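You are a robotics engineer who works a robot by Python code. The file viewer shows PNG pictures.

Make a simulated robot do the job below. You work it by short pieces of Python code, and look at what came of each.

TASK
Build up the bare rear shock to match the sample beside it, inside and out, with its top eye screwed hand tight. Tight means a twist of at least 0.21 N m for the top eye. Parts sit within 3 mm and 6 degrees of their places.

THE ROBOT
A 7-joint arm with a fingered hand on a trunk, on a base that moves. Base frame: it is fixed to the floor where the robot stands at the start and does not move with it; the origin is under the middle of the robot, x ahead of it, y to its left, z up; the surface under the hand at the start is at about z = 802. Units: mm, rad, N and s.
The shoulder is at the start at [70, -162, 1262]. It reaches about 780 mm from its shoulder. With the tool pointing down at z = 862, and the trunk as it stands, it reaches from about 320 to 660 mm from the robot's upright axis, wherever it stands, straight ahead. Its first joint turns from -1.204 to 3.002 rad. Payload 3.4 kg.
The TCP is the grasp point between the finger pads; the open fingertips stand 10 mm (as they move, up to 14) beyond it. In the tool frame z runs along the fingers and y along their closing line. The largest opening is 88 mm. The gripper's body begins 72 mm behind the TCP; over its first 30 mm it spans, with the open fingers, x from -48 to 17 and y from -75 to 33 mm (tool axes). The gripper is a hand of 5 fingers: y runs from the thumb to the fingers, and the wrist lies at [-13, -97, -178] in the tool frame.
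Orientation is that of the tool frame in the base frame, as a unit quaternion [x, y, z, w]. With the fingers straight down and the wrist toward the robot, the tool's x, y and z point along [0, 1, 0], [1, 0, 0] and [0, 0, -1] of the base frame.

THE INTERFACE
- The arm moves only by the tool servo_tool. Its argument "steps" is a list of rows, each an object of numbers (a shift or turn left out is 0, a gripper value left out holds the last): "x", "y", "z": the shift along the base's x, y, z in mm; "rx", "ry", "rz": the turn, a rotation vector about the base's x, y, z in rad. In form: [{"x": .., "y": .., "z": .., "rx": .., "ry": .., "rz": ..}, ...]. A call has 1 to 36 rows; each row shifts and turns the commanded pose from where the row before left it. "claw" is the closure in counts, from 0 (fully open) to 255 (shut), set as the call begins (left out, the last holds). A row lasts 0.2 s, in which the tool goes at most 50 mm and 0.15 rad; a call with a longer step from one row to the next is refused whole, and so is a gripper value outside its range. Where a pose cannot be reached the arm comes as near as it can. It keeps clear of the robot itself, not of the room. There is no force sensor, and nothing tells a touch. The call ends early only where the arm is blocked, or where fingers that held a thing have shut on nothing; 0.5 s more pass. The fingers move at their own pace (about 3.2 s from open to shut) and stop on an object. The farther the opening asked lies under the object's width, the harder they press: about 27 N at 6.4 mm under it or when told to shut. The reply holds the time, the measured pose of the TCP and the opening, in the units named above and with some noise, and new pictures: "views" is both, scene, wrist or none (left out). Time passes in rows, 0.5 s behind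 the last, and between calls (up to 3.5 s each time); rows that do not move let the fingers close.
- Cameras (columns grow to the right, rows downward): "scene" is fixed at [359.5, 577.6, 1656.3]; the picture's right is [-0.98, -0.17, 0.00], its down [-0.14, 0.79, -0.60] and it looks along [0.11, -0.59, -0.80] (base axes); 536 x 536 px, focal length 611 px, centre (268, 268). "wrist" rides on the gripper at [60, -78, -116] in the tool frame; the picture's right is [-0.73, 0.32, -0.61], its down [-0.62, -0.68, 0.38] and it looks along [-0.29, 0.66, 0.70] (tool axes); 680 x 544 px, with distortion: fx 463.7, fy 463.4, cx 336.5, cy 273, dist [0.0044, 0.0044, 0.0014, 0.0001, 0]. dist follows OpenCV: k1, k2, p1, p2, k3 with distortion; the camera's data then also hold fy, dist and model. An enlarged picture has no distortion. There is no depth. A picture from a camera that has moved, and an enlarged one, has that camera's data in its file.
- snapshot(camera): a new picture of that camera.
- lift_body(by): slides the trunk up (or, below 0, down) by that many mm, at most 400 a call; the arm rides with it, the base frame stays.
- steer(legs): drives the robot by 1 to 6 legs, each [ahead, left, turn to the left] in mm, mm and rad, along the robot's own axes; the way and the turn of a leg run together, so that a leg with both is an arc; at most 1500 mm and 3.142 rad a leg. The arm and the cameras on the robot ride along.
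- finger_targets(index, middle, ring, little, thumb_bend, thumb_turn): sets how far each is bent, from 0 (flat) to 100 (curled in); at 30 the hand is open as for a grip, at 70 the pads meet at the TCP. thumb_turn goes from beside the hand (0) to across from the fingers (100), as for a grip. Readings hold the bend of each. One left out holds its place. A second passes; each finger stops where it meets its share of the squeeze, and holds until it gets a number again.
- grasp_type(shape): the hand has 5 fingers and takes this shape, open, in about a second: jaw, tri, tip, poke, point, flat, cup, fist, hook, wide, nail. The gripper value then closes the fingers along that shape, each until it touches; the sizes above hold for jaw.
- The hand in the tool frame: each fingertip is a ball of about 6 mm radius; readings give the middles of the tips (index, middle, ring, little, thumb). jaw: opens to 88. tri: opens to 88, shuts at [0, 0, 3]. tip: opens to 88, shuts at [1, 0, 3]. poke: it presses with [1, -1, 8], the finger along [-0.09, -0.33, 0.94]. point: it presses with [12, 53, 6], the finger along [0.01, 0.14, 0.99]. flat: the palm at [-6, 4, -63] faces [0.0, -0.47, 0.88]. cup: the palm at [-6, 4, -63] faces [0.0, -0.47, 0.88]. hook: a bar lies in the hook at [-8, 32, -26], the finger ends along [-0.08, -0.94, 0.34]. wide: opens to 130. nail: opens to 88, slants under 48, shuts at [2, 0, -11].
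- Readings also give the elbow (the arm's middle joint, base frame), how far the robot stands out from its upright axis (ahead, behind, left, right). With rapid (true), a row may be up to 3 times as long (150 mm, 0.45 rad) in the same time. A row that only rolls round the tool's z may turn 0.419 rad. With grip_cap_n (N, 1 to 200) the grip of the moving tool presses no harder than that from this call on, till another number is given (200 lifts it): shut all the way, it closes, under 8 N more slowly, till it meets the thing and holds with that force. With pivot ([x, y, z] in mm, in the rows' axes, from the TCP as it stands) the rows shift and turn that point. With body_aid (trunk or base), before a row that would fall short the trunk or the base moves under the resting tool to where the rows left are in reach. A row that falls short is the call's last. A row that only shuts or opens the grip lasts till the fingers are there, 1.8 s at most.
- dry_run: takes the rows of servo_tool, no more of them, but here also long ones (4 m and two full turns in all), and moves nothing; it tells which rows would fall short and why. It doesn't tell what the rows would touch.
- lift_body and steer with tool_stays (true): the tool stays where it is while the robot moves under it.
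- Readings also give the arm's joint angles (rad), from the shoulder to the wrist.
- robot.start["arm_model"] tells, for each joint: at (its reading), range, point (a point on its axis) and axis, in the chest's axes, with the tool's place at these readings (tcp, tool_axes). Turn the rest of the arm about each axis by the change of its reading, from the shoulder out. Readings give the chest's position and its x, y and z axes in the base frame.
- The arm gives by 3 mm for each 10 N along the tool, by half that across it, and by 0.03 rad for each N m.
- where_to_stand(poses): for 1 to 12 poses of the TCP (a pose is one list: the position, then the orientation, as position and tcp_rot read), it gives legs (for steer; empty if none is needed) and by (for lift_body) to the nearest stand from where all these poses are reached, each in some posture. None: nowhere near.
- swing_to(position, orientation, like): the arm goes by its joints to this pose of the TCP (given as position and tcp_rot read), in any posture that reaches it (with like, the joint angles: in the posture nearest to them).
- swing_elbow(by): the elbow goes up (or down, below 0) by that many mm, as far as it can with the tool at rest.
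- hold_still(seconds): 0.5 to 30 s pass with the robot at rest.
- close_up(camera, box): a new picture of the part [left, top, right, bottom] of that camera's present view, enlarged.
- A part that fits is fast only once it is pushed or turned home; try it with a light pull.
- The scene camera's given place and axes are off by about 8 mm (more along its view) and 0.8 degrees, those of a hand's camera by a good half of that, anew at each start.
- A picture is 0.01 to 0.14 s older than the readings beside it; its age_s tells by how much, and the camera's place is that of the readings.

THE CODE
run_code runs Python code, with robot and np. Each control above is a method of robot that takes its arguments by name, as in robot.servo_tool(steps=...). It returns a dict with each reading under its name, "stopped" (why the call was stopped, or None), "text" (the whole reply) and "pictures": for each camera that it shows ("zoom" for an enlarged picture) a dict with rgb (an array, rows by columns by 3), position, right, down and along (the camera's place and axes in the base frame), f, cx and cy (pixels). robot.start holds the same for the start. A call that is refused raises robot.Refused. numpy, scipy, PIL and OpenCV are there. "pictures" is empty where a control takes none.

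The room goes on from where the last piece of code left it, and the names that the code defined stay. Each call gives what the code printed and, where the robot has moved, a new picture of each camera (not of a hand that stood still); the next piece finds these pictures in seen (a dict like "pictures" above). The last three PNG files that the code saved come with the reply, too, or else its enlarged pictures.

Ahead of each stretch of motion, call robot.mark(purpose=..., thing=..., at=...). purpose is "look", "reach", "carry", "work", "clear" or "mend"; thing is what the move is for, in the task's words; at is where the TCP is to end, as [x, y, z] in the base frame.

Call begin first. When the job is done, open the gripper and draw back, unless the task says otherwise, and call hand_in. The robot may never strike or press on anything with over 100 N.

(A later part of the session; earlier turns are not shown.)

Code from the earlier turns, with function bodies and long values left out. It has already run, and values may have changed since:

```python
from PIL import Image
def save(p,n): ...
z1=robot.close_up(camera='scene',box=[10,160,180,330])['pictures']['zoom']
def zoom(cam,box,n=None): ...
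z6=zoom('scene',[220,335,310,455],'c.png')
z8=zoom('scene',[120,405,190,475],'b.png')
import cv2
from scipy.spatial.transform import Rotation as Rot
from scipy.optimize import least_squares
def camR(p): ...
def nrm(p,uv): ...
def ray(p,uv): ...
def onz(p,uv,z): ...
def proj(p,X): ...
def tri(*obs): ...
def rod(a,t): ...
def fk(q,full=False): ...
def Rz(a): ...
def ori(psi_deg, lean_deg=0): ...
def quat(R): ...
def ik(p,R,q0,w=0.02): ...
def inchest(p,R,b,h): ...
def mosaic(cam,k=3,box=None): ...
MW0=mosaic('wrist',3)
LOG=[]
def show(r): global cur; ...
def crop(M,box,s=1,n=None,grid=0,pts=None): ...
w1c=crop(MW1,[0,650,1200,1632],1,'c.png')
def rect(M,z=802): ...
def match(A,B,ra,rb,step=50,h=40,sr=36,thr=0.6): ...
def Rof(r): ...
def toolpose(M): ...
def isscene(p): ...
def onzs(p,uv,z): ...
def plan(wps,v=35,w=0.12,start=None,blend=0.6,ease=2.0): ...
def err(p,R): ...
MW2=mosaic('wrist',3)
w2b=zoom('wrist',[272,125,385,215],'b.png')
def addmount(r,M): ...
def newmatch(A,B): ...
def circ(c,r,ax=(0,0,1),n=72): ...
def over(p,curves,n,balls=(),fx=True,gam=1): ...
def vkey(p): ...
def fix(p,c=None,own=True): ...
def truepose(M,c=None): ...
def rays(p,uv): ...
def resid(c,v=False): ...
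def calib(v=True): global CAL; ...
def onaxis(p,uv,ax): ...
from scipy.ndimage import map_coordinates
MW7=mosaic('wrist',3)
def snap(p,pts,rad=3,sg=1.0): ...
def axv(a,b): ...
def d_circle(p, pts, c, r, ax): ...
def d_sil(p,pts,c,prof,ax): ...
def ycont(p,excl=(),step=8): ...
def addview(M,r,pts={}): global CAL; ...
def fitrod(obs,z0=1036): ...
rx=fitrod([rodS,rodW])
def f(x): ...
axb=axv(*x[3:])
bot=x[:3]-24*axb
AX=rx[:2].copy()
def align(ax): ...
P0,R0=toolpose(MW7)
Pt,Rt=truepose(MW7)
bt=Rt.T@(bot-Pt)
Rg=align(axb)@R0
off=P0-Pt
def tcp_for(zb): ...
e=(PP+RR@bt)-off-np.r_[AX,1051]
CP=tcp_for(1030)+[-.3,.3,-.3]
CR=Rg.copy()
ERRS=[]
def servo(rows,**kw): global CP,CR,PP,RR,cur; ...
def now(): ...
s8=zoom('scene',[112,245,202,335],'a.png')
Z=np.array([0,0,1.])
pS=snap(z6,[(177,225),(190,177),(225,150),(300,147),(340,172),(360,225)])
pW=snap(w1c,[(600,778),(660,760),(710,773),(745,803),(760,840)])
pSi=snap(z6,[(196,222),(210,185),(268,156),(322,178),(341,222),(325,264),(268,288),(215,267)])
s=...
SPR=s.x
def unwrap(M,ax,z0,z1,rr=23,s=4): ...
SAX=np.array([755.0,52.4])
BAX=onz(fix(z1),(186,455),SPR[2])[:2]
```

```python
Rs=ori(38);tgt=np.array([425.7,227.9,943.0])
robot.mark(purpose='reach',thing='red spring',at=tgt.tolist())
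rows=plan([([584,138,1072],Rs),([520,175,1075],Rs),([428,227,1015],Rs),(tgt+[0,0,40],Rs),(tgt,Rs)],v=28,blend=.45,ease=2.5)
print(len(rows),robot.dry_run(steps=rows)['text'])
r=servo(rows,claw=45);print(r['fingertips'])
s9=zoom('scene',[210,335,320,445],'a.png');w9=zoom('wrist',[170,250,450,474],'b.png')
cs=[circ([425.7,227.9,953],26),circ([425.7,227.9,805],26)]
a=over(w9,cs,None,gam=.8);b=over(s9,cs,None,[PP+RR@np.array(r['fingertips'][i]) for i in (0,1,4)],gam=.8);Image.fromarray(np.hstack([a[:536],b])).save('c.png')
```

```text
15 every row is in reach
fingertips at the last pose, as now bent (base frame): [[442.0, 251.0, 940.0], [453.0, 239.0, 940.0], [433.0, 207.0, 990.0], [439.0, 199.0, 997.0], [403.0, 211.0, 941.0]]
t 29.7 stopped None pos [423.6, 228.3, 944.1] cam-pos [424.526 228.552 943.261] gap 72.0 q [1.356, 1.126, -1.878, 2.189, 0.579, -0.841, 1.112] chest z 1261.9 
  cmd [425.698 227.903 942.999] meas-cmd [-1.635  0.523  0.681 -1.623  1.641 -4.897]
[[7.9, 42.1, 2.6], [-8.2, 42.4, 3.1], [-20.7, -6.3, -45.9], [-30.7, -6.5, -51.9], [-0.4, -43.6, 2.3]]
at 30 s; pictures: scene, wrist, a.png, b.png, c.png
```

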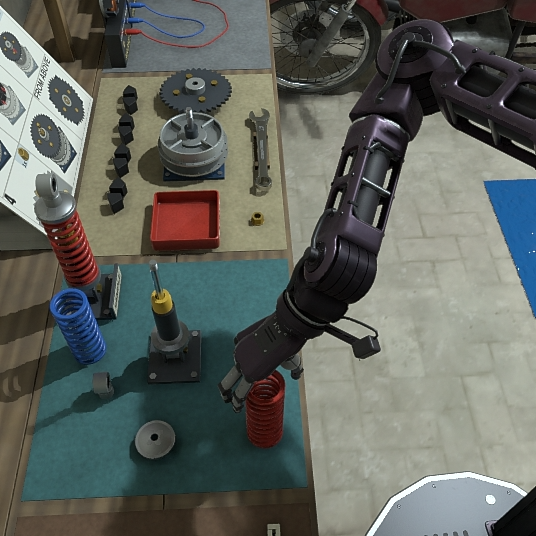

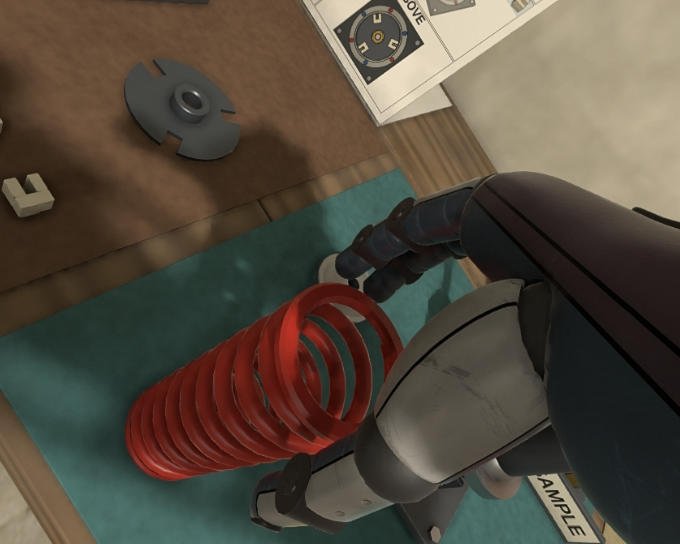

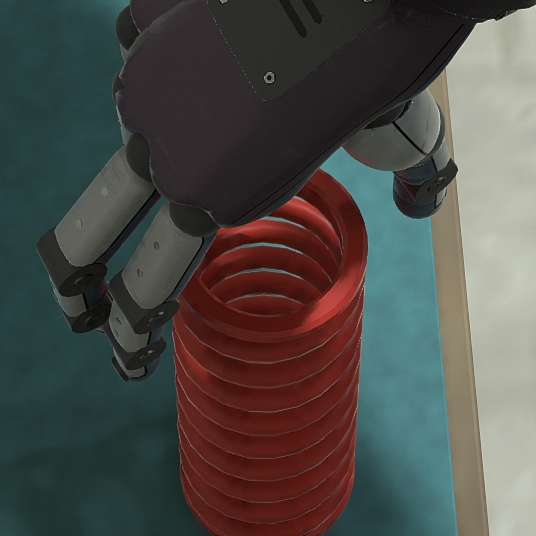

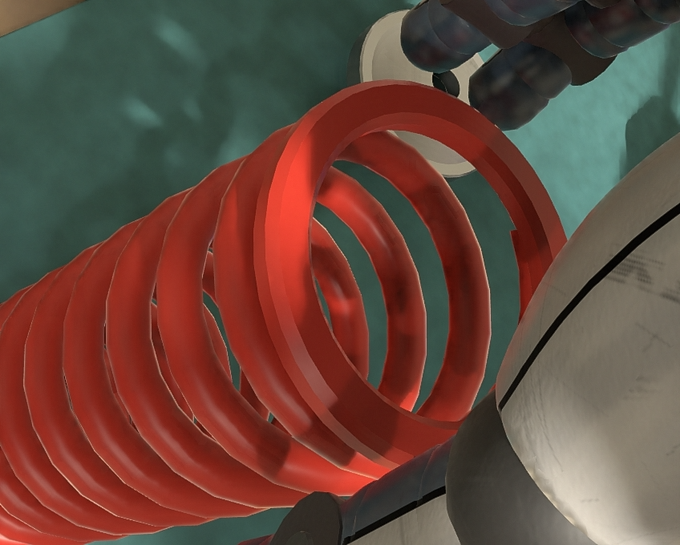

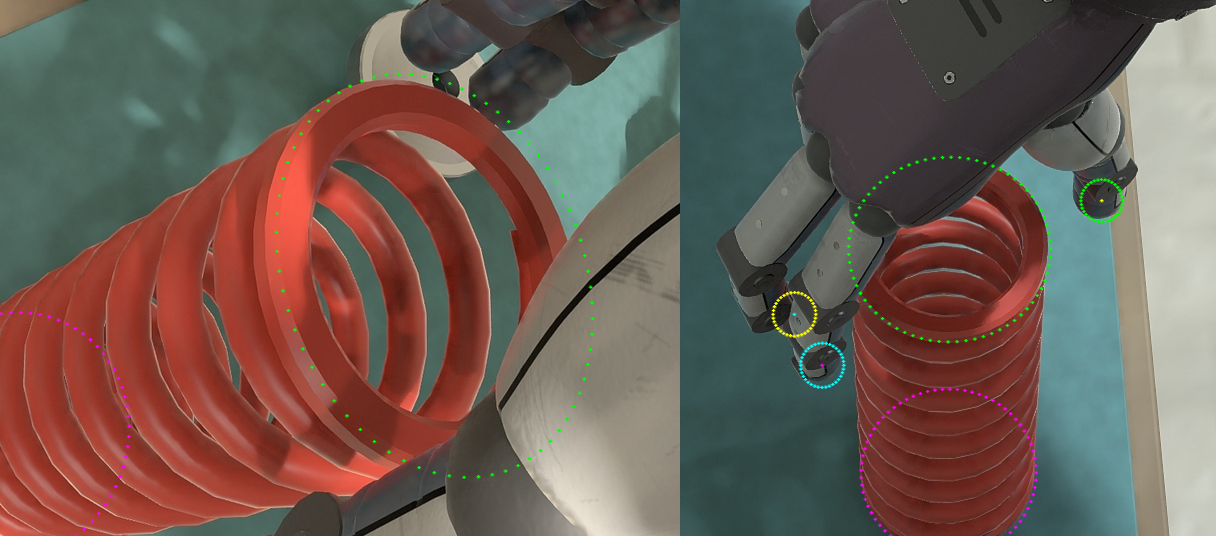

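```python
w9b=zoom('wrist',[100,340,300,500],'c.png')
p9=snap(w9,[(320,103),(350,85),(390,80),(425,85),(490,122),(530,172),(556,220)]);p9i=snap(w9,[(310,250),(317,300),(340,352),(372,390),(400,408)])
ps9=snap(s9,[(335,176),(355,200),(366,235)]);ps9i=snap(s9,[(215,295),(250,313),(290,311)])
pS=snap(z6,[(177,225),(186,182),(205,160),(300,147),(335,170),(356,205)])
pb=snap(z6,[(192,458),(215,490),(265,507),(315,492),(342,455)])
c2=crop(MW2,[0,0,700,1100]);pb2=snap(c2,[(262,950),(290,1005),(345,1042),(420,1052),(500,1030),(560,985),(590,920)],4)
def f(x):
    c=x[:3];pr=[(0,x[3]-1),(-1,x[3]),(-3,x[3])];b=np.r_[x[:2],804.2];pr2=[(0,x[3]-1),(1,x[3]),(3,x[3])]
    return np.r_[d_sil(fix(w9),p9,c,pr,Z),d_sil(fix(s9),ps9,c,pr,Z),d_sil(fix(z6),pS,c,pr,Z),d_sil(fix(z6),pb,b,pr2,Z),d_sil(fix(c2),pb2,b,pr2,Z),d_circle(fix(w9),p9i,c,x[4],Z),d_circle(fix(s9),ps9i,c,x[4],Z)]
s=least_squares(f,SPR,loss='soft_l1',f_scale=.2);print(s.x,s.fun);SPR=s.x
d=SPR[:2]-PP[:2];print(d)
if np.linalg.norm(d)<2.5:
    r=servo([dict(x=d[0]*.7,y=d[1]*.7)]+[{}]*6,claw=130,grip_cap_n=7);print(r['fingertips'])
    s10=zoom('scene',[210,335,320,445],'a.png');w10=zoom('wrist',[170,250,450,474],'b.png')
```

```text
[426.116 227.084 951.87   25.993  20.21 ] [ 1.107  0.975  0.172  0.396 -0.086 -0.524 -0.66   0.314  0.084 -0.231  0.19   0.829  0.959  0.771  0.424 -0.063  0.011 -0.018 -0.186 -0.287 -0.39   0.095
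 -0.169 -0.289 -0.331 -0.368 -0.275 -0.142  0.796  0.881  0.664  0.358 -0.374 -0.159 -1.033 -0.448]
[ 2.053 -1.342]
t 32.3 stopped None pos [426.8, 227.8, 945.5] cam-pos [426.303 226.404 944.027] gap 43.1 q [1.36, 1.126, -1.876, 2.183, 0.586, -0.836, 1.103] chest z 1262.0 
  cmd [427.136 226.964 942.999] meas-cmd [-0.584  0.138  1.764 -1.51   1.309 -4.763]
[[8.5, 26.2, 4.1], [-8.5, 26.2, 2.7], [-20.9, -5.2, -51.9], [-31.3, -6.3, -56.0], [-0.6, -30.3, 3.0]]
at 32 s; pictures: scene, wrist, c.png, a.png, b.png
```

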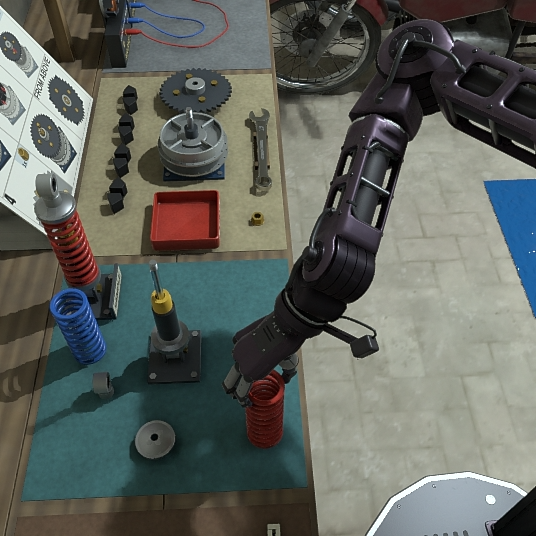

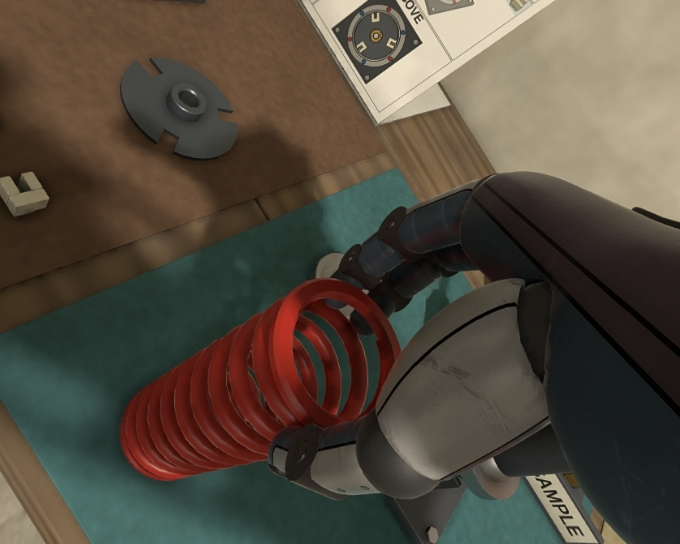

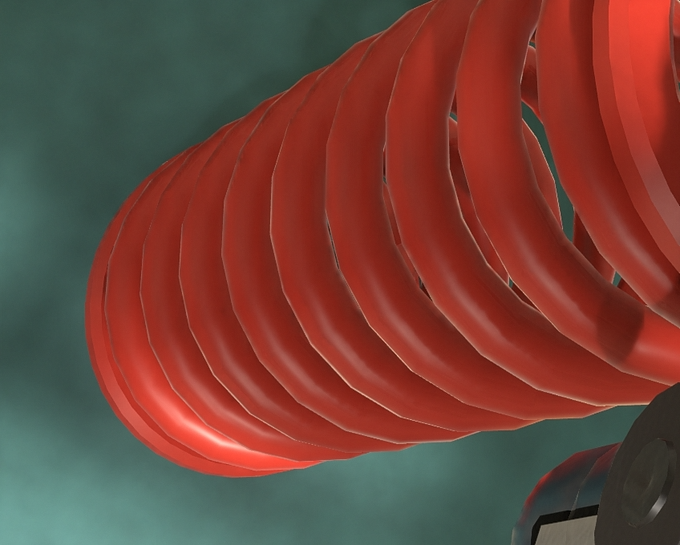

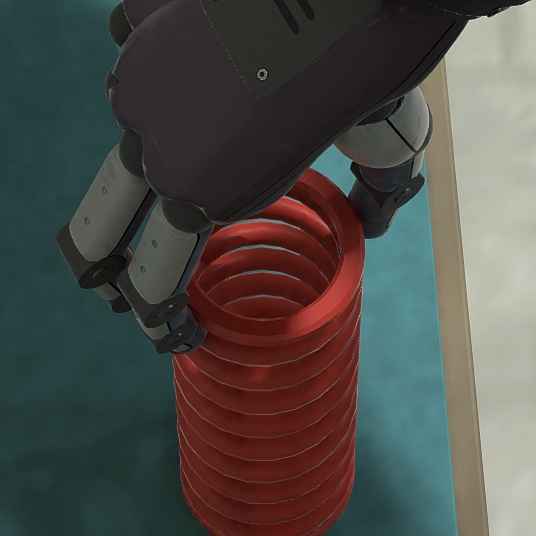

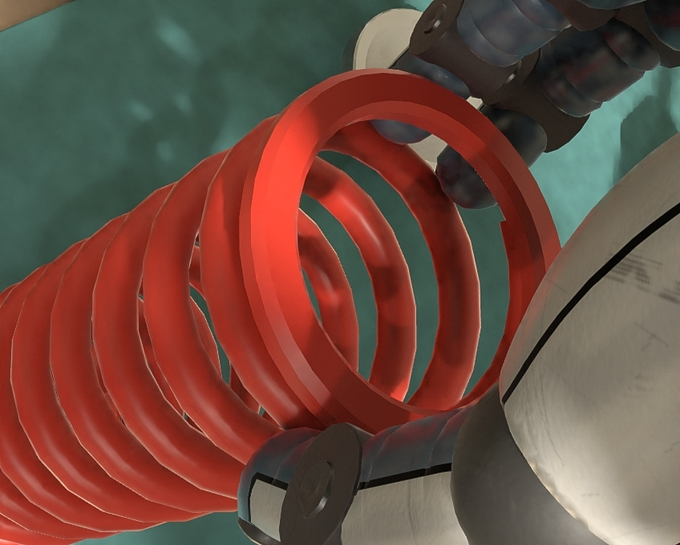

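```python
r=servo([{}],claw=152,grip_cap_n=10);print(r['fingertips'])
if r['finger_gap']>37:
    robot.mark(purpose='carry',thing='red spring',at=[586.7,135.6,1012])
    r=servo([dict(z=3),dict(z=6),dict(z=8),dict(z=8)]);print(r['fingertips'])
s10=zoom('scene',[210,335,320,445],'a.png');w10=zoom('wrist',[100,250,420,506],'b.png')
```

```text
t 33.2 stopped None pos [427.3, 227.9, 945.5] cam-pos [426.797 226.579 943.992] gap 41.0 q [1.358, 1.126, -1.876, 2.182, 0.585, -0.836, 1.103] chest z 1262.0 
  cmd [427.136 226.964 942.999] meas-cmd [-0.087  0.276  1.746 -1.703 -0.423 -4.669]
[[7.1, 26.2, 3.7], [-7.3, 25.9, 3.1], [-20.8, -6.7, -52.8], [-31.9, -6.3, -57.8], [0.9, -28.8, 3.7]]
t 34.4 stopped None pos [426.6, 226.9, 968.3] cam-pos [427.623 227.838 968.743] gap 40.6 q [1.415, 1.148, -1.855, 2.224, 0.672, -0.876, 1.061] chest z 1263.0 
  cmd [427.136 226.964 967.999] meas-cmd [-0.024  0.405  0.522 -3.236  2.56  -5.635]
[[7.1, 26.2, 3.7], [-6.4, 24.9, 2.7], [-22.3, -4.0, -55.1], [-31.5, -4.8, -58.9], [1.3, -29.4, 2.5]]
at 34 s; pictures: scene, wrist, a.png, b.png
```

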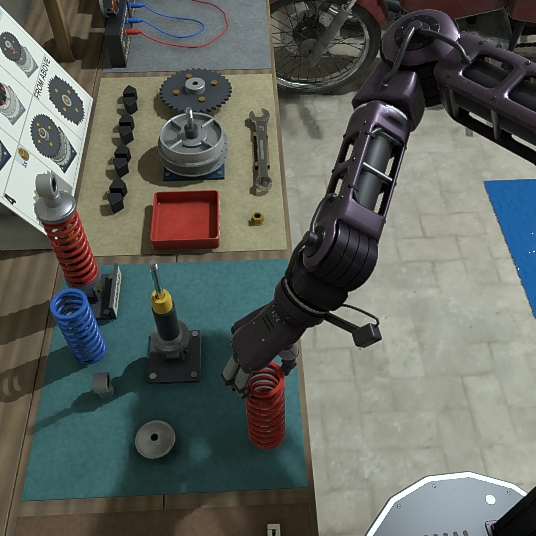

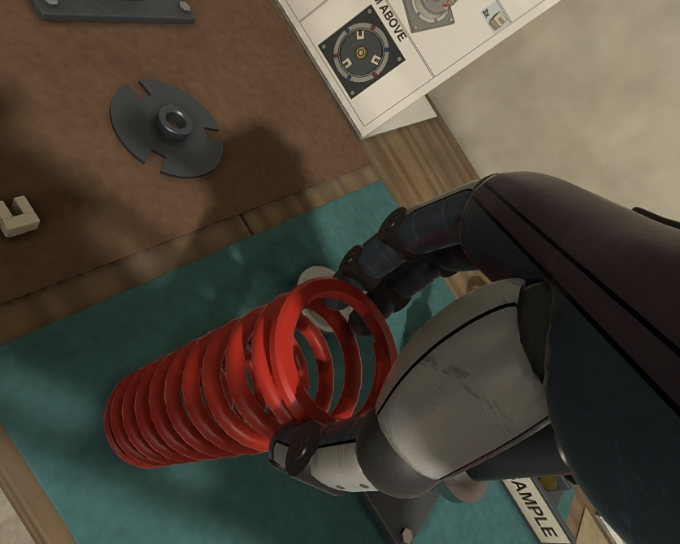

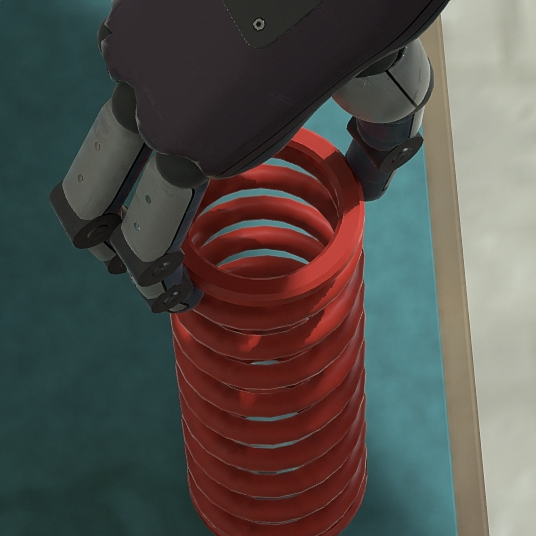

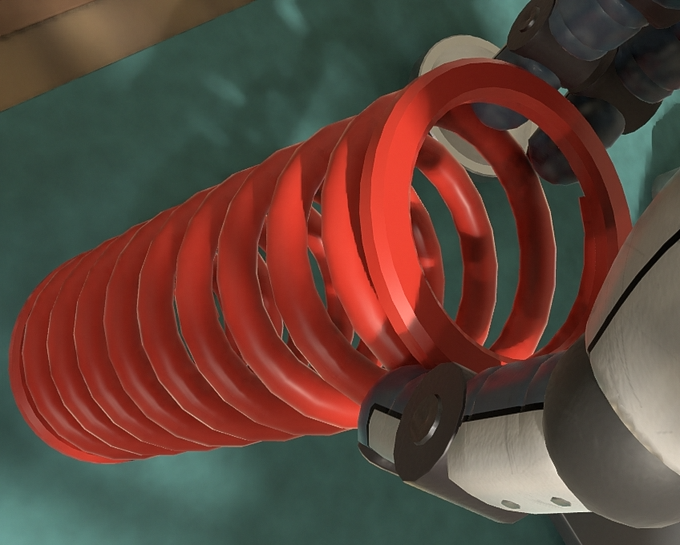

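```python
def rcont(p,keep,step=6):
    im=cv2.GaussianBlur(p['rgb'].astype(np.float32),(0,0),.8);m=(im[...,0]>1.45*im[...,1])&(im[...,0]>1.45*im[...,2])&(im[...,0]>35)
    m=cv2.morphologyEx(m.astype(np.uint8),cv2.MORPH_CLOSE,np.ones((3,3),np.uint8))
    cs,_=cv2.findContours(m,cv2.RETR_EXTERNAL,cv2.CHAIN_APPROX_NONE);c=max(cs,key=cv2.contourArea)[::step,0]
    return snap(p,[q for q in c if any(b[0]<=q[0]<=b[2] and b[1]<=q[1]<=b[3] for b in keep)],2)
tops=[(fix(w9),rcont(w9,[(305,70,560,225)])),(fix(z6),rcont(z6,[(170,135,365,222)]))]
bots=[(fix(w9b),rcont(w9b,[(80,185,140,480),(80,400,260,480)])),(fix(z6),rcont(z6,[(205,480,330,515)])),(fix(c2),rcont(c2,[(280,980,570,1060)]))]
def sprof(r,ch): return [(0,r-ch),(-ch,r),(-4.2,r)]
def f(x):
    pr=sprof(x[3],x[4]);pb=[(-h,r) for h,r in pr]
    return np.concatenate([d_sil(p,q,x[:3]+(x[5:8] if p['f']!=tops[1][0]['f'] else 0),pr,Z) for p,q in tops]+[d_sil(p,q,np.r_[x[:2],804.2]+(x[5:8] if i==0 else 0),pb,Z) for i,(p,q) in enumerate(bots)]+[x[5:8]*.2])
s=least_squares(f,[426,227,952,25.5,1.5,0,0,0],loss='soft_l1',f_scale=.2);print(s.x,s.fun.std());SD=s.x;SL=SD[2]-804.2
s10=zoom('scene',[212,350,322,460],'a.png')
def fitspring(tops,bots,x0):
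    pr=sprof(SD[3],SD[4]);pb=[(-h,r) for h,r in pr]
    def f(x):
        ax=axv(x[3],x[4]);return np.concatenate([d_sil(fix(p),q,x[:3],pr,ax) for p,q in tops]+[d_sil(fix(p),q,x[:3]-SL*ax,pb,ax) for p,q in bots])
    s=least_squares(f,x0,loss='soft_l1',f_scale=.2,x_scale=[1,1,1,.01,.01]);ax=axv(*s.x[3:]);print('spring top',s.x[:3],'axis',ax,'bottom',s.x[:3]-SL*ax,s.fun.std());return s.x[:3],ax
def show2(w,s,cs,n,gam=.8):
    Image.fromarray(np.hstack([over(w,cs,None,gam=gam)[:536],over(s,cs,None,gam=gam)[:536]])).save(n)
top,ax=fitspring([(w10,rcont(w10,[(410,50,630,205)]))],[(w10,rcont(w10,[(0,300,25,470),(0,400,100,470)])),(s10,rcont(s10,[(200,445,335,500)]))],np.r_[PP+[0,0,8],0,0])
show2(w10,s10,[circ(top-ax*2,SD[3],ax),circ(top-ax*(SL-2),SD[3],ax)],'b.png')
```

```text
[426.291 227.052 954.169  26.138   1.972   0.429   1.056  -5.719] 2.681959263811045
spring top [427.235 229.202 977.325] axis [ 0.04  -0.054  0.998] bottom [421.205 237.266 827.695] 0.1309632710556049
at 34 s; pictures: a.png, b.png
```

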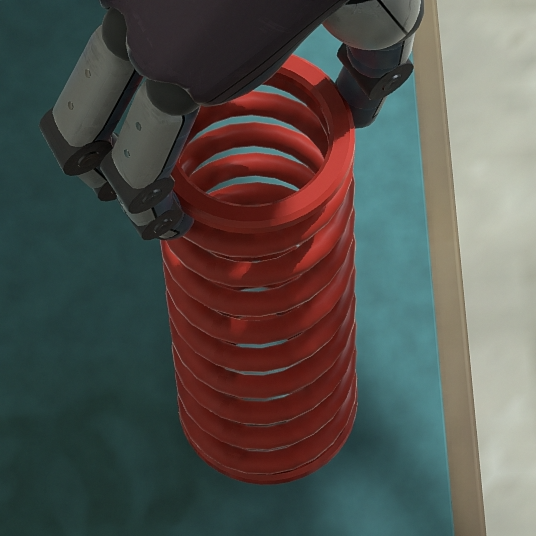

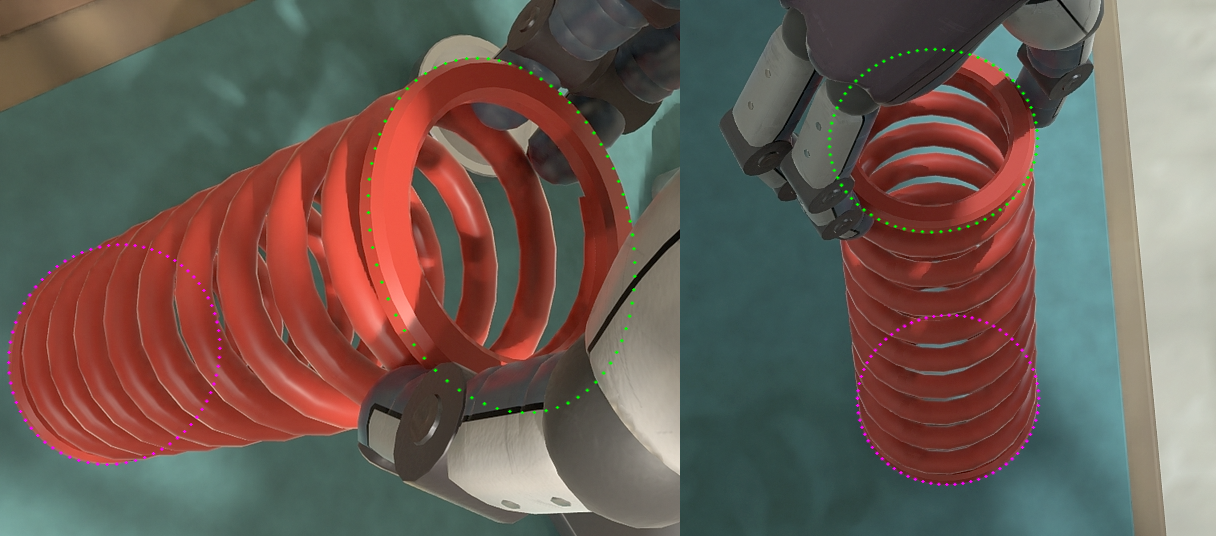

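```python
s=least_squares(f,[426,227,952,25.5,1.5,0,0,0],loss='cauchy',f_scale=.15);print(s.x,np.median(abs(s.fun)));SD=s.x;SL=SD[2]-804.2
top,ax=fitspring([(w10,rcont(w10,[(410,50,630,205)])),(s10,rcont(s10,[(295,50,340,95)]))],[(w10,rcont(w10,[(0,300,25,470),(0,400,100,470)])),(s10,rcont(s10,[(200,445,335,500)]))],np.r_[PP+[0,0,8],0,0])
P0,R0=toolpose(w10);st=R0.T@(top-P0);Rg=align(ax)@R0;print(st)
def tcp_for(zb): return np.r_[AX,zb+SL]-Rg@st
hi=tcp_for(1072)
rows=plan([([465,205,1120],Rg),([530,168,hi[2]],Rg),(hi,Rg),(tcp_for(1040),Rg),(tcp_for(988),Rg)],v=24,blend=.6,ease=3)
d=robot.dry_run(steps=rows);print(len(rows),d['text'])
if 'every row is in reach' in d['text']:
    r=servo(rows);print(r['fingertips'])
    s11=zoom('scene',[75,180,225,330],'a.png');w11=zoom('wrist',[100,250,420,506],'b.png')
```

```text
[426.3   227.143 954.303  25.933   1.399  -0.521   0.988  -2.491] 0.04488230367784518
spring top [426.953 229.325 977.191] axis [ 0.038 -0.052  0.998] bottom [421.238 237.144 827.401] 0.14065516149977234
[ 1.57   0.348 -8.452]
21 every row is in reach
fingertips at the last pose, as now bent (base frame): [[604.0, 155.0, 1126.0], [612.0, 144.0, 1127.0], [596.0, 117.0, 1186.0], [600.0, 110.0, 1191.0], [564.0, 117.0, 1127.0]]
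t 39.6 stopped None pos [588.5, 133.7, 1130.5] cam-pos [ 588.326  132.684 1129.679] gap 40.3 q [1.763, 1.141, -1.677, 1.587, 1.529, -1.002, 0.096] chest z 1263.7 
  cmd [ 587.68   133.662 1129.772] meas-cmd [ 0.733 -0.47   0.317  4.88  -0.078 -1.107]
[[7.1, 26.2, 3.7], [-6.4, 24.9, 2.7], [-22.3, -4.0, -55.1], [-31.5, -4.8, -58.9], [-0.3, -27.9, 2.7]]
at 40 s; pictures: scene, wrist, a.png, b.png
```

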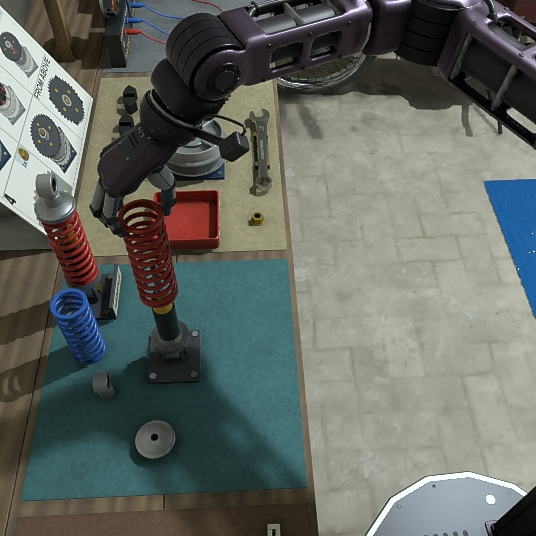

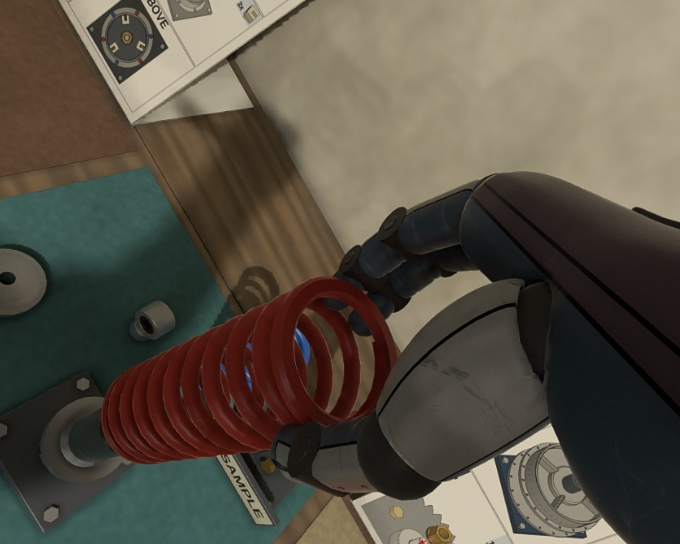

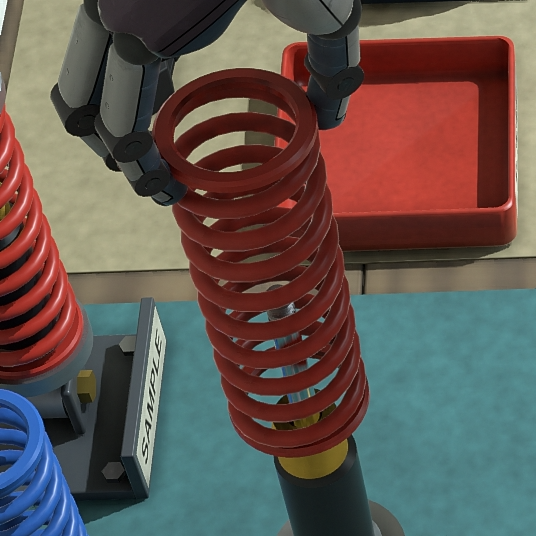

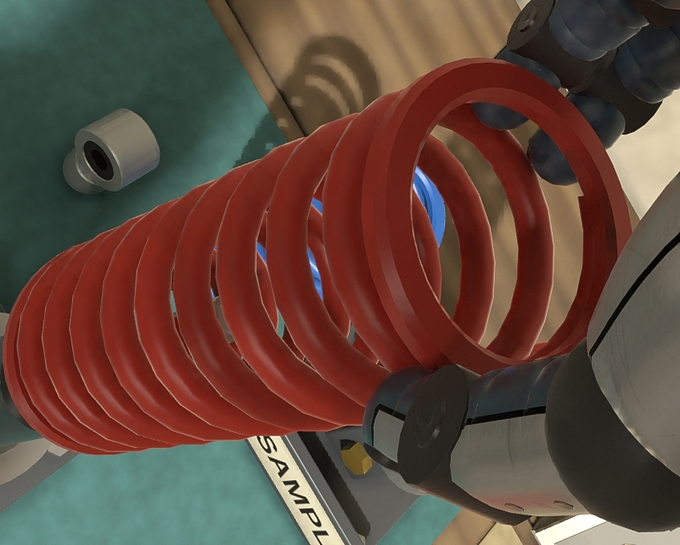

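```python
top,ax=fitspring([(w11,snap(w11,[(430,68),(465,58),(505,63),(560,93),(595,135),(620,185)])),(s11,snap(s11,[(160,112),(185,85),(220,70),(260,70)]))],[(w11,rcont(w11,[(0,300,25,470),(0,400,90,470)])),(s11,snap(s11,[(231,420),(245,441),(270,454),(300,457),(335,446),(358,427),(369,400)]))],np.r_[PP+[0,0,8],0,0])
w11b=zoom('wrist',[0,330,240,522])
show2(w11b,s11,[circ(top-ax*2,SD[3],ax),circ(top-ax*(SL-2),SD[3],ax),circ(np.r_[AX,872.2],28),circ(np.r_[AX,949],16)],'b.png')
```

```text
spring top [ 588.326  134.727 1136.957] axis [ 0.01  -0.022  1.   ] bottom [586.767 137.963 986.898] 0.1404648549632946
at 40 s; pictures: b.png
```

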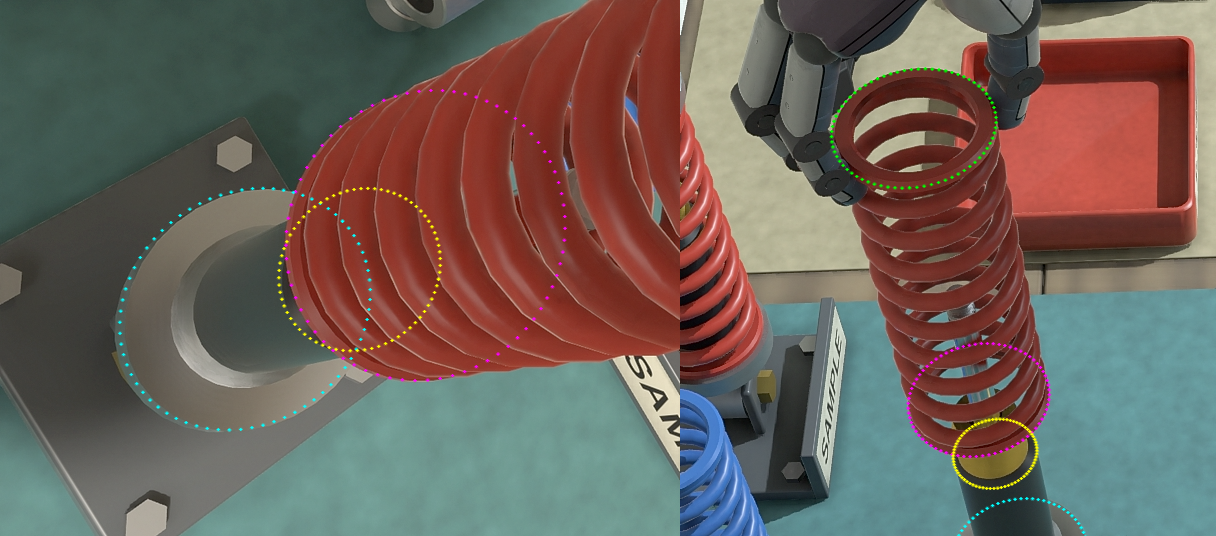

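```python
dR=Rot.from_rotvec(np.cross(ax,Z)*1.25).as_matrix();Rg=dR@CR
p1=CP+np.r_[AX-top[:2],0]-(dR@(top-PP)-(top-PP))
rows=plan([(p1-[0,0,14],Rg),(p1-[0,0,115.0],Rg)],v=12,ease=3.5)
r=servo(rows);print(r['fingertips'])
s12=zoom('scene',[95,235,235,375],'a.png');w12=zoom('wrist',[80,250,420,522])
show2(w12,s12,[circ(np.r_[AX,872.2+SL-2],SD[3]),circ(np.r_[AX,874.2],SD[3]),circ(np.r_[AX,872.2],28)],'b.png')
```

```text
t 42.7 stopped None pos [586.3, 134.3, 1015.4] cam-pos [ 585.445  134.609 1017.194] gap 40.3 q [1.562, 1.129, -1.787, 1.597, 1.347, -0.73, 0.197] chest z 1262.6 
  cmd [ 586.133  134.337 1014.816] meas-cmd [-0.26   0.117  1.48   4.161  1.538 -1.082]
[[7.1, 26.2, 3.7], [-6.4, 24.9, 2.7], [-22.3, -4.0, -55.1], [-31.5, -4.8, -58.9], [-0.3, -27.9, 2.7]]
at 43 s; pictures: scene, wrist, a.png, b.png
```

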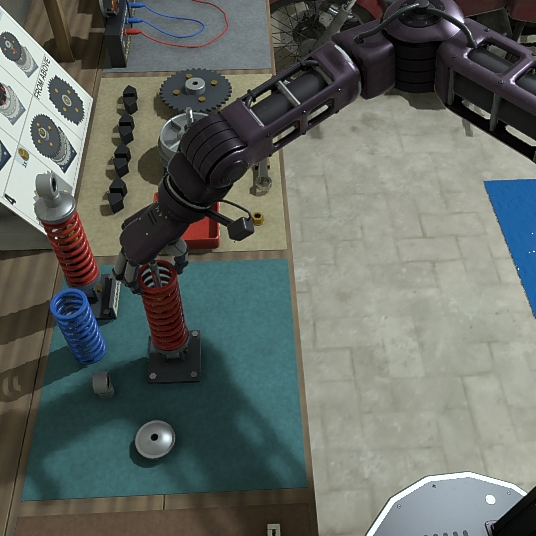

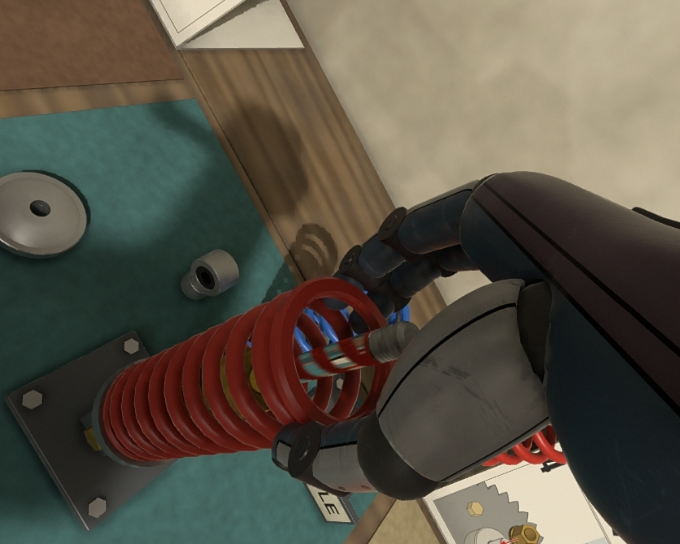

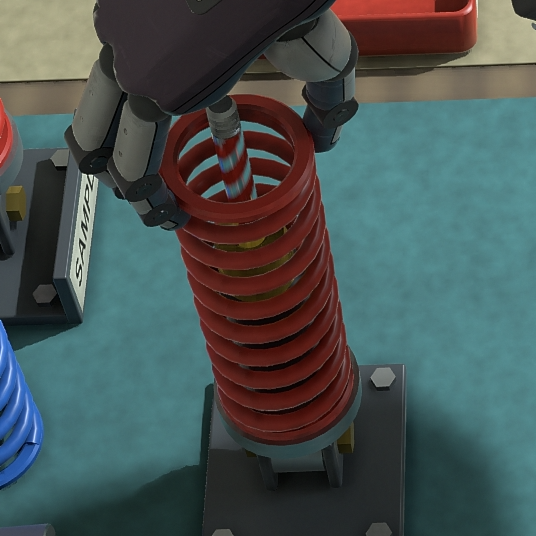

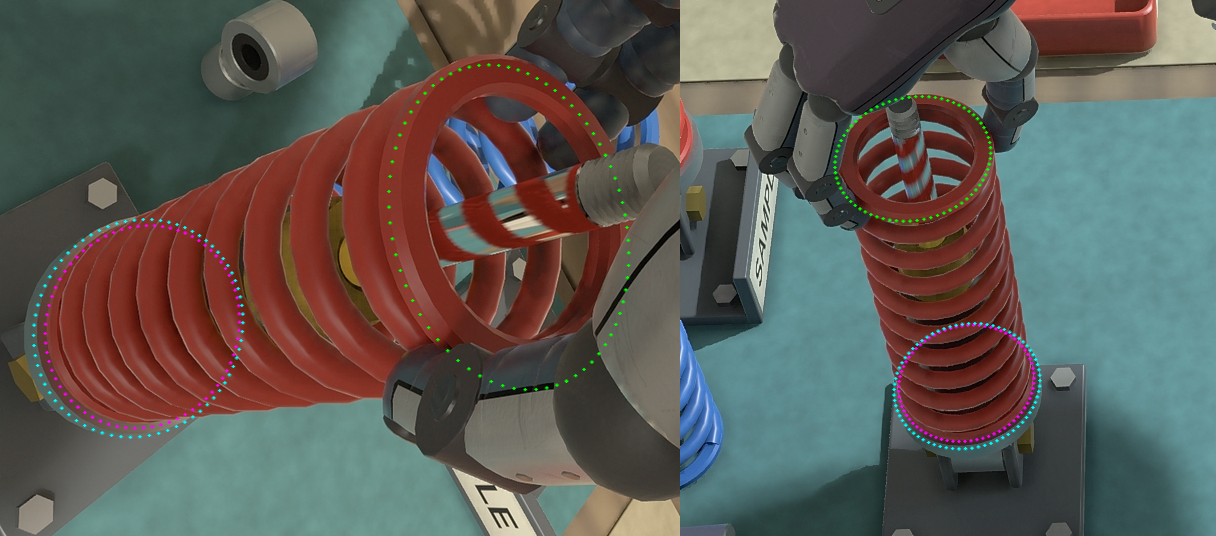

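```python
robot.mark(purpose='clear',thing='red spring',at=[586.5,136,1072])
r=servo([{}],claw=42)
Rc=ori(20);CAPXY=np.array([575.0,273.0])
robot.mark(purpose='reach',thing='upper spring cap',at=[575,273,817])
rows=plan([([586,136,1078],ori(37)),([577,255,1070],ori(24)),(np.r_[CAPXY,990],Rc),(np.r_[CAPXY,842],Rc)],v=28,blend=.45,ease=2.5)
d=robot.dry_run(steps=rows);print(len(rows),d['text'])
if 'every row is in reach' in d['text'] and r['finger_gap']>68:
    r=servo(rows);print(r['fingertips'],r['elbow'])
    s13=zoom('scene',[95,235,235,375],'a.png');w13=zoom('wrist',[170,270,400,454],'b.png');s13b=zoom('scene',[100,375,210,485],'c.png')
```

```text
t 44.8 stopped None pos [585.0, 132.6, 1014.1] cam-pos [ 586.469  133.977 1015.048] gap 75.7 q [1.559, 1.127, -1.787, 1.595, 1.347, -0.728, 0.195] chest z 1262.6 
  cmd [ 586.133  134.337 1014.816] meas-cmd [-0.398 -1.048 -0.242  3.214  1.835 -1.665]
18 every row is in reach
fingertips at the last pose, as now bent (base frame): [[613.0, 294.0, 838.0], [618.0, 281.0, 838.0], [576.0, 251.0, 888.0], [579.0, 242.0, 894.0], [534.0, 259.0, 839.0]]
t 48.8 stopped None pos [572.5, 273.6, 840.9] cam-pos [573.205 274.628 840.905] gap 75.7 q [1.199, 0.642, -1.834, 1.316, 0.661, -0.644, 1.213] chest z 1260.7 
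  cmd [575.    273.001 841.999] meas-cmd [-2.147  1.113 -1.097  2.892  1.813  4.557]
[[7.2, 43.7, 4.3], [-7.3, 43.5, 3.6], [-21.0, -5.5, -45.3], [-30.6, -6.7, -52.0], [0.0, -43.0, 3.1]] [355.4, 49.7, 1155.1]
at 49 s; pictures: scene, wrist, a.png, b.png, c.png
```

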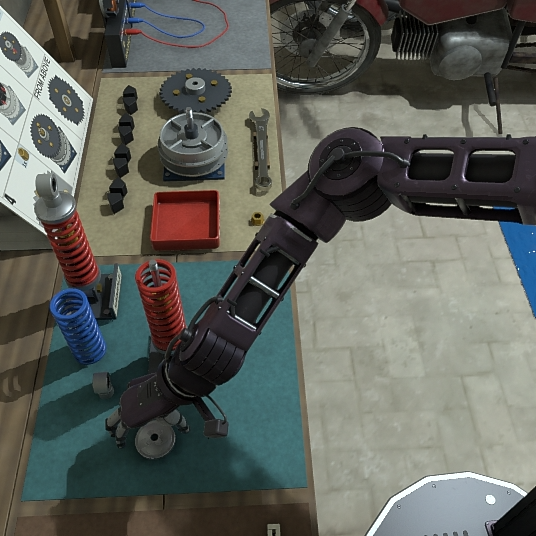

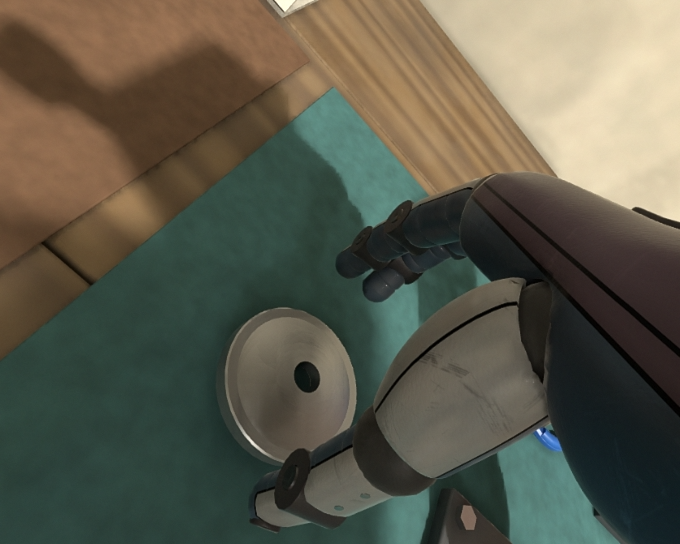

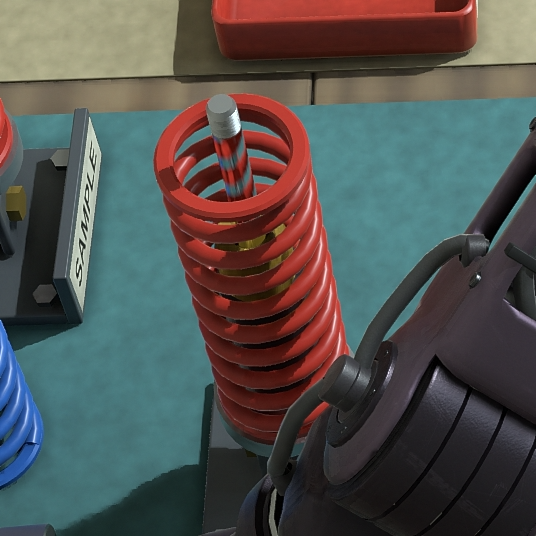

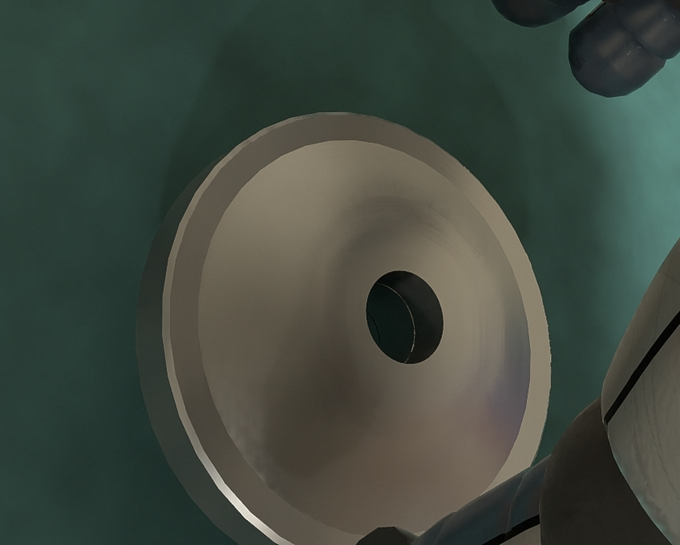

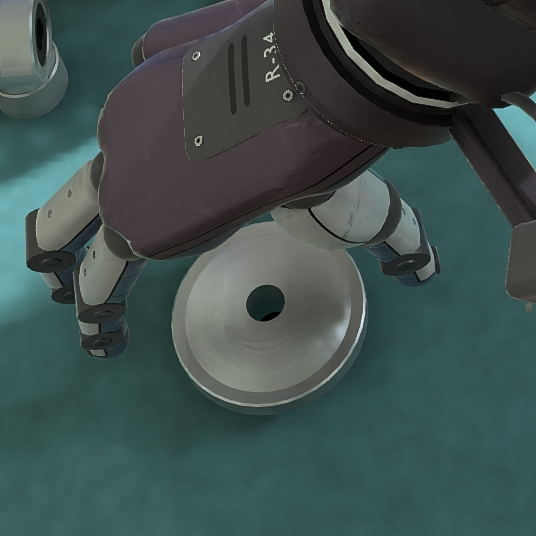

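```python
capobs=[
(z8,dict(h=[(234,247),(243,226),(265,217),(287,226),(294,245),(285,267),(262,276),(241,266)],r=[(137,266),(170,183),(280,136),(365,168),(365,337),(255,386),(170,353)],s=[(117,270),(150,178),(280,118),(380,153),(423,262),(400,345),(265,422),(200,409)])),
(w2b,dict(h=[(304,192),(316,172),(342,167),(380,179),(399,204),(388,223),(362,229),(322,217)],r=[(137,205),(170,138),(270,110),(400,131),(500,195),(539,275),(500,349),(400,378),(270,358),(175,290)],s=[(93,255),(140,137),(270,94),(420,121),(530,203),(570,285),(555,360),(480,436),(380,453),(250,430),(150,370)])),
(w13,dict(h=[(366,312),(375,282),(400,270),(430,287),(443,322),(433,353),(410,364),(380,349)],r=[(198,318),(225,210),(280,154),(340,139),(440,180),(510,275),(530,365),(515,445),(215,410),(260,480)],s=[(136,340),(155,230),(260,130),(335,112),(430,139),(510,222),(550,350),(150,440),(190,515)]))]
capobs=[(p,{k:snap(p,v) for k,v in o.items()}) for p,o in capobs]
def capres(p,o,c,ax,D):
    q=fix(p);out=[]
    if 'h' in o: out.append(d_circle(q,o['h'],c,D[0],ax))
    if 'r' in o: out.append(d_circle(q,o['r'],c-ax*D[1],D[2],ax))
    if 's' in o: out.append(d_sil(q,o['s'],c,[(-D[1],D[3]-.7),(-D[1]-.7,D[3]),(-D[4],D[3])],ax))
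    return np.concatenate(out)
s=least_squares(lambda x:np.concatenate([capres(p,o,x[:3]+(x[8:11] if p is w13 else 0),Z,x[3:8]) for p,o in capobs]),[575,273,826,5.5,8,24,28,16,0,0,0],loss='soft_l1',f_scale=.1)
print(s.x,s.fun.std());CD=s.x[3:8];capc=s.x[:3]
P0,R0=toolpose(w13);print('true tcp',P0-s.x[8:11],'cmd',CP)
top,ax=fitspring([(s13,snap(s13,[(154,160),(165,126),(195,101),(255,94),(290,108),(308,135)]))],[(s13,snap(s13,[(225,417),(245,437),(268,444)]))],np.r_[AX,1022,0,0]) if False else (None,None)
q=snap(s13,[(154,160),(165,126),(195,101),(255,94),(290,108),(308,135)])
print('spring top xy',least_squares(lambda x:d_sil(fix(s13),q,np.r_[x,872.2+SL],sprof(SD[3],SD[4]),Z),AX).x)
```

```text
[574.963 273.295 826.172   5.493   5.983  23.849  27.833  13.564  -1.373   0.407  -1.232] 0.19487377157077052
true tcp [574.578 274.221 842.137] cmd [575.    273.001 841.999]
spring top xy [587.251 134.948]
at 49 s; pictures: none, as the robot has not moved
```

```python
robot.mark(purpose='reach',thing='upper spring cap',at=[575,273,819])
r=servo(plan([(CP+[0.6,-0.8,-23.0],Rc)],v=10),claw=60)
w14=zoom('wrist',[200,250,440,442],'a.png');s14=zoom('scene',[100,375,210,485])
def autocap(p,c,ax,rad=6,which='hrs',n=48):
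    q=fix(p);im=cv2.GaussianBlur(np.sqrt(p['rgb'].astype(np.float32)),(0,0),1.0);H,W=im.shape[:2];o={}
    for k in which:
        if k=='s':
            uv=np.vstack([proj(q,circ(c-ax*h,CD[3],ax,n)) for h in (CD[1]+.7,CD[4])]);uv=cv2.convexHull(uv.astype(np.float32))[:,0].astype(float)
        else: uv=proj(q,circ(c,CD[0],ax,n//2) if k=='h' else circ(c-ax*CD[1],CD[2],ax,n))
        tn=np.roll(uv,-1,0)-np.roll(uv,1,0);nn=np.c_[tn[:,1],-tn[:,0]];nn/=np.linalg.norm(nn,axis=1)[:,None];t=np.arange(-rad,rad+.01,.25);L=[]
        for u,m in zip(uv,nn):
            if not(rad+2<u[0]<W-rad-2 and rad+2<u[1]<H-rad-2): continue
            g=np.linalg.norm([map_coordinates(im[...,j],[u[1]+(t+.7)*m[1],u[0]+(t+.7)*m[0]],order=1)-map_coordinates(im[...,j],[u[1]+(t-.7)*m[1],u[0]+(t-.7)*m[0]],order=1) for j in range(3)],axis=0)
            i=g.argmax()
            if 0<i<len(t)-1 and g[i]>.18: L.append(u+t[i]*m)
        if L: o[k]=np.array(L)
    return o
def fitcap(ps,c,ax=Z,free=True,rads=(16,8,4,3)):
    x=np.r_[c,ax[:2]]
    for rad in rads:
        ob=[(p,autocap(p,x[:3],axv(*x[3:]),rad)) for p in ps]
        s=least_squares(lambda x:np.concatenate([capres(p,o,x[:3],axv(*x[3:]),CD) for p,o in ob]+[np.repeat(x[3:]*(0 if free else 100),50)]),x,loss='cauchy',f_scale=rad*.03,x_scale=[1,1,1,.03,.03]);x=s.x
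    print('cap',x,'med res',np.median(abs(s.fun[:-100])));return x[:3],axv(*x[3:])
def capcs(c,ax): return [circ(c,CD[0],ax,36),circ(c-ax*CD[1],CD[2],ax),circ(c-ax*CD[4],CD[3],ax)]
c,_=fitcap([w14],capc,free=False);P0,R0=toolpose(w14);print('cap in tool',R0.T@(c-P0),'true tcp',P0-(c-capc))
show2(w14,s14,capcs(c,Z),'b.png')
```

```text
t 50.3 stopped None pos [574.7, 273.0, 817.9] cam-pos [575.758 272.411 817.473] gap 67.6 q [1.155, 0.602, -1.852, 1.223, 0.637, -0.579, 1.232] chest z 1263.2 
  cmd [575.6   272.2   818.998] meas-cmd [-0.371  0.505 -1.312  4.035  3.752  3.274]
cap [576.692 274.269 824.896   0.     -0.   ] med res 0.027490163754608624
cap in tool [ 1.464  1.491 -7.42 ] true tcp [574.029 271.437 818.749]
at 50 s; pictures: scene, wrist, a.png, b.png
```

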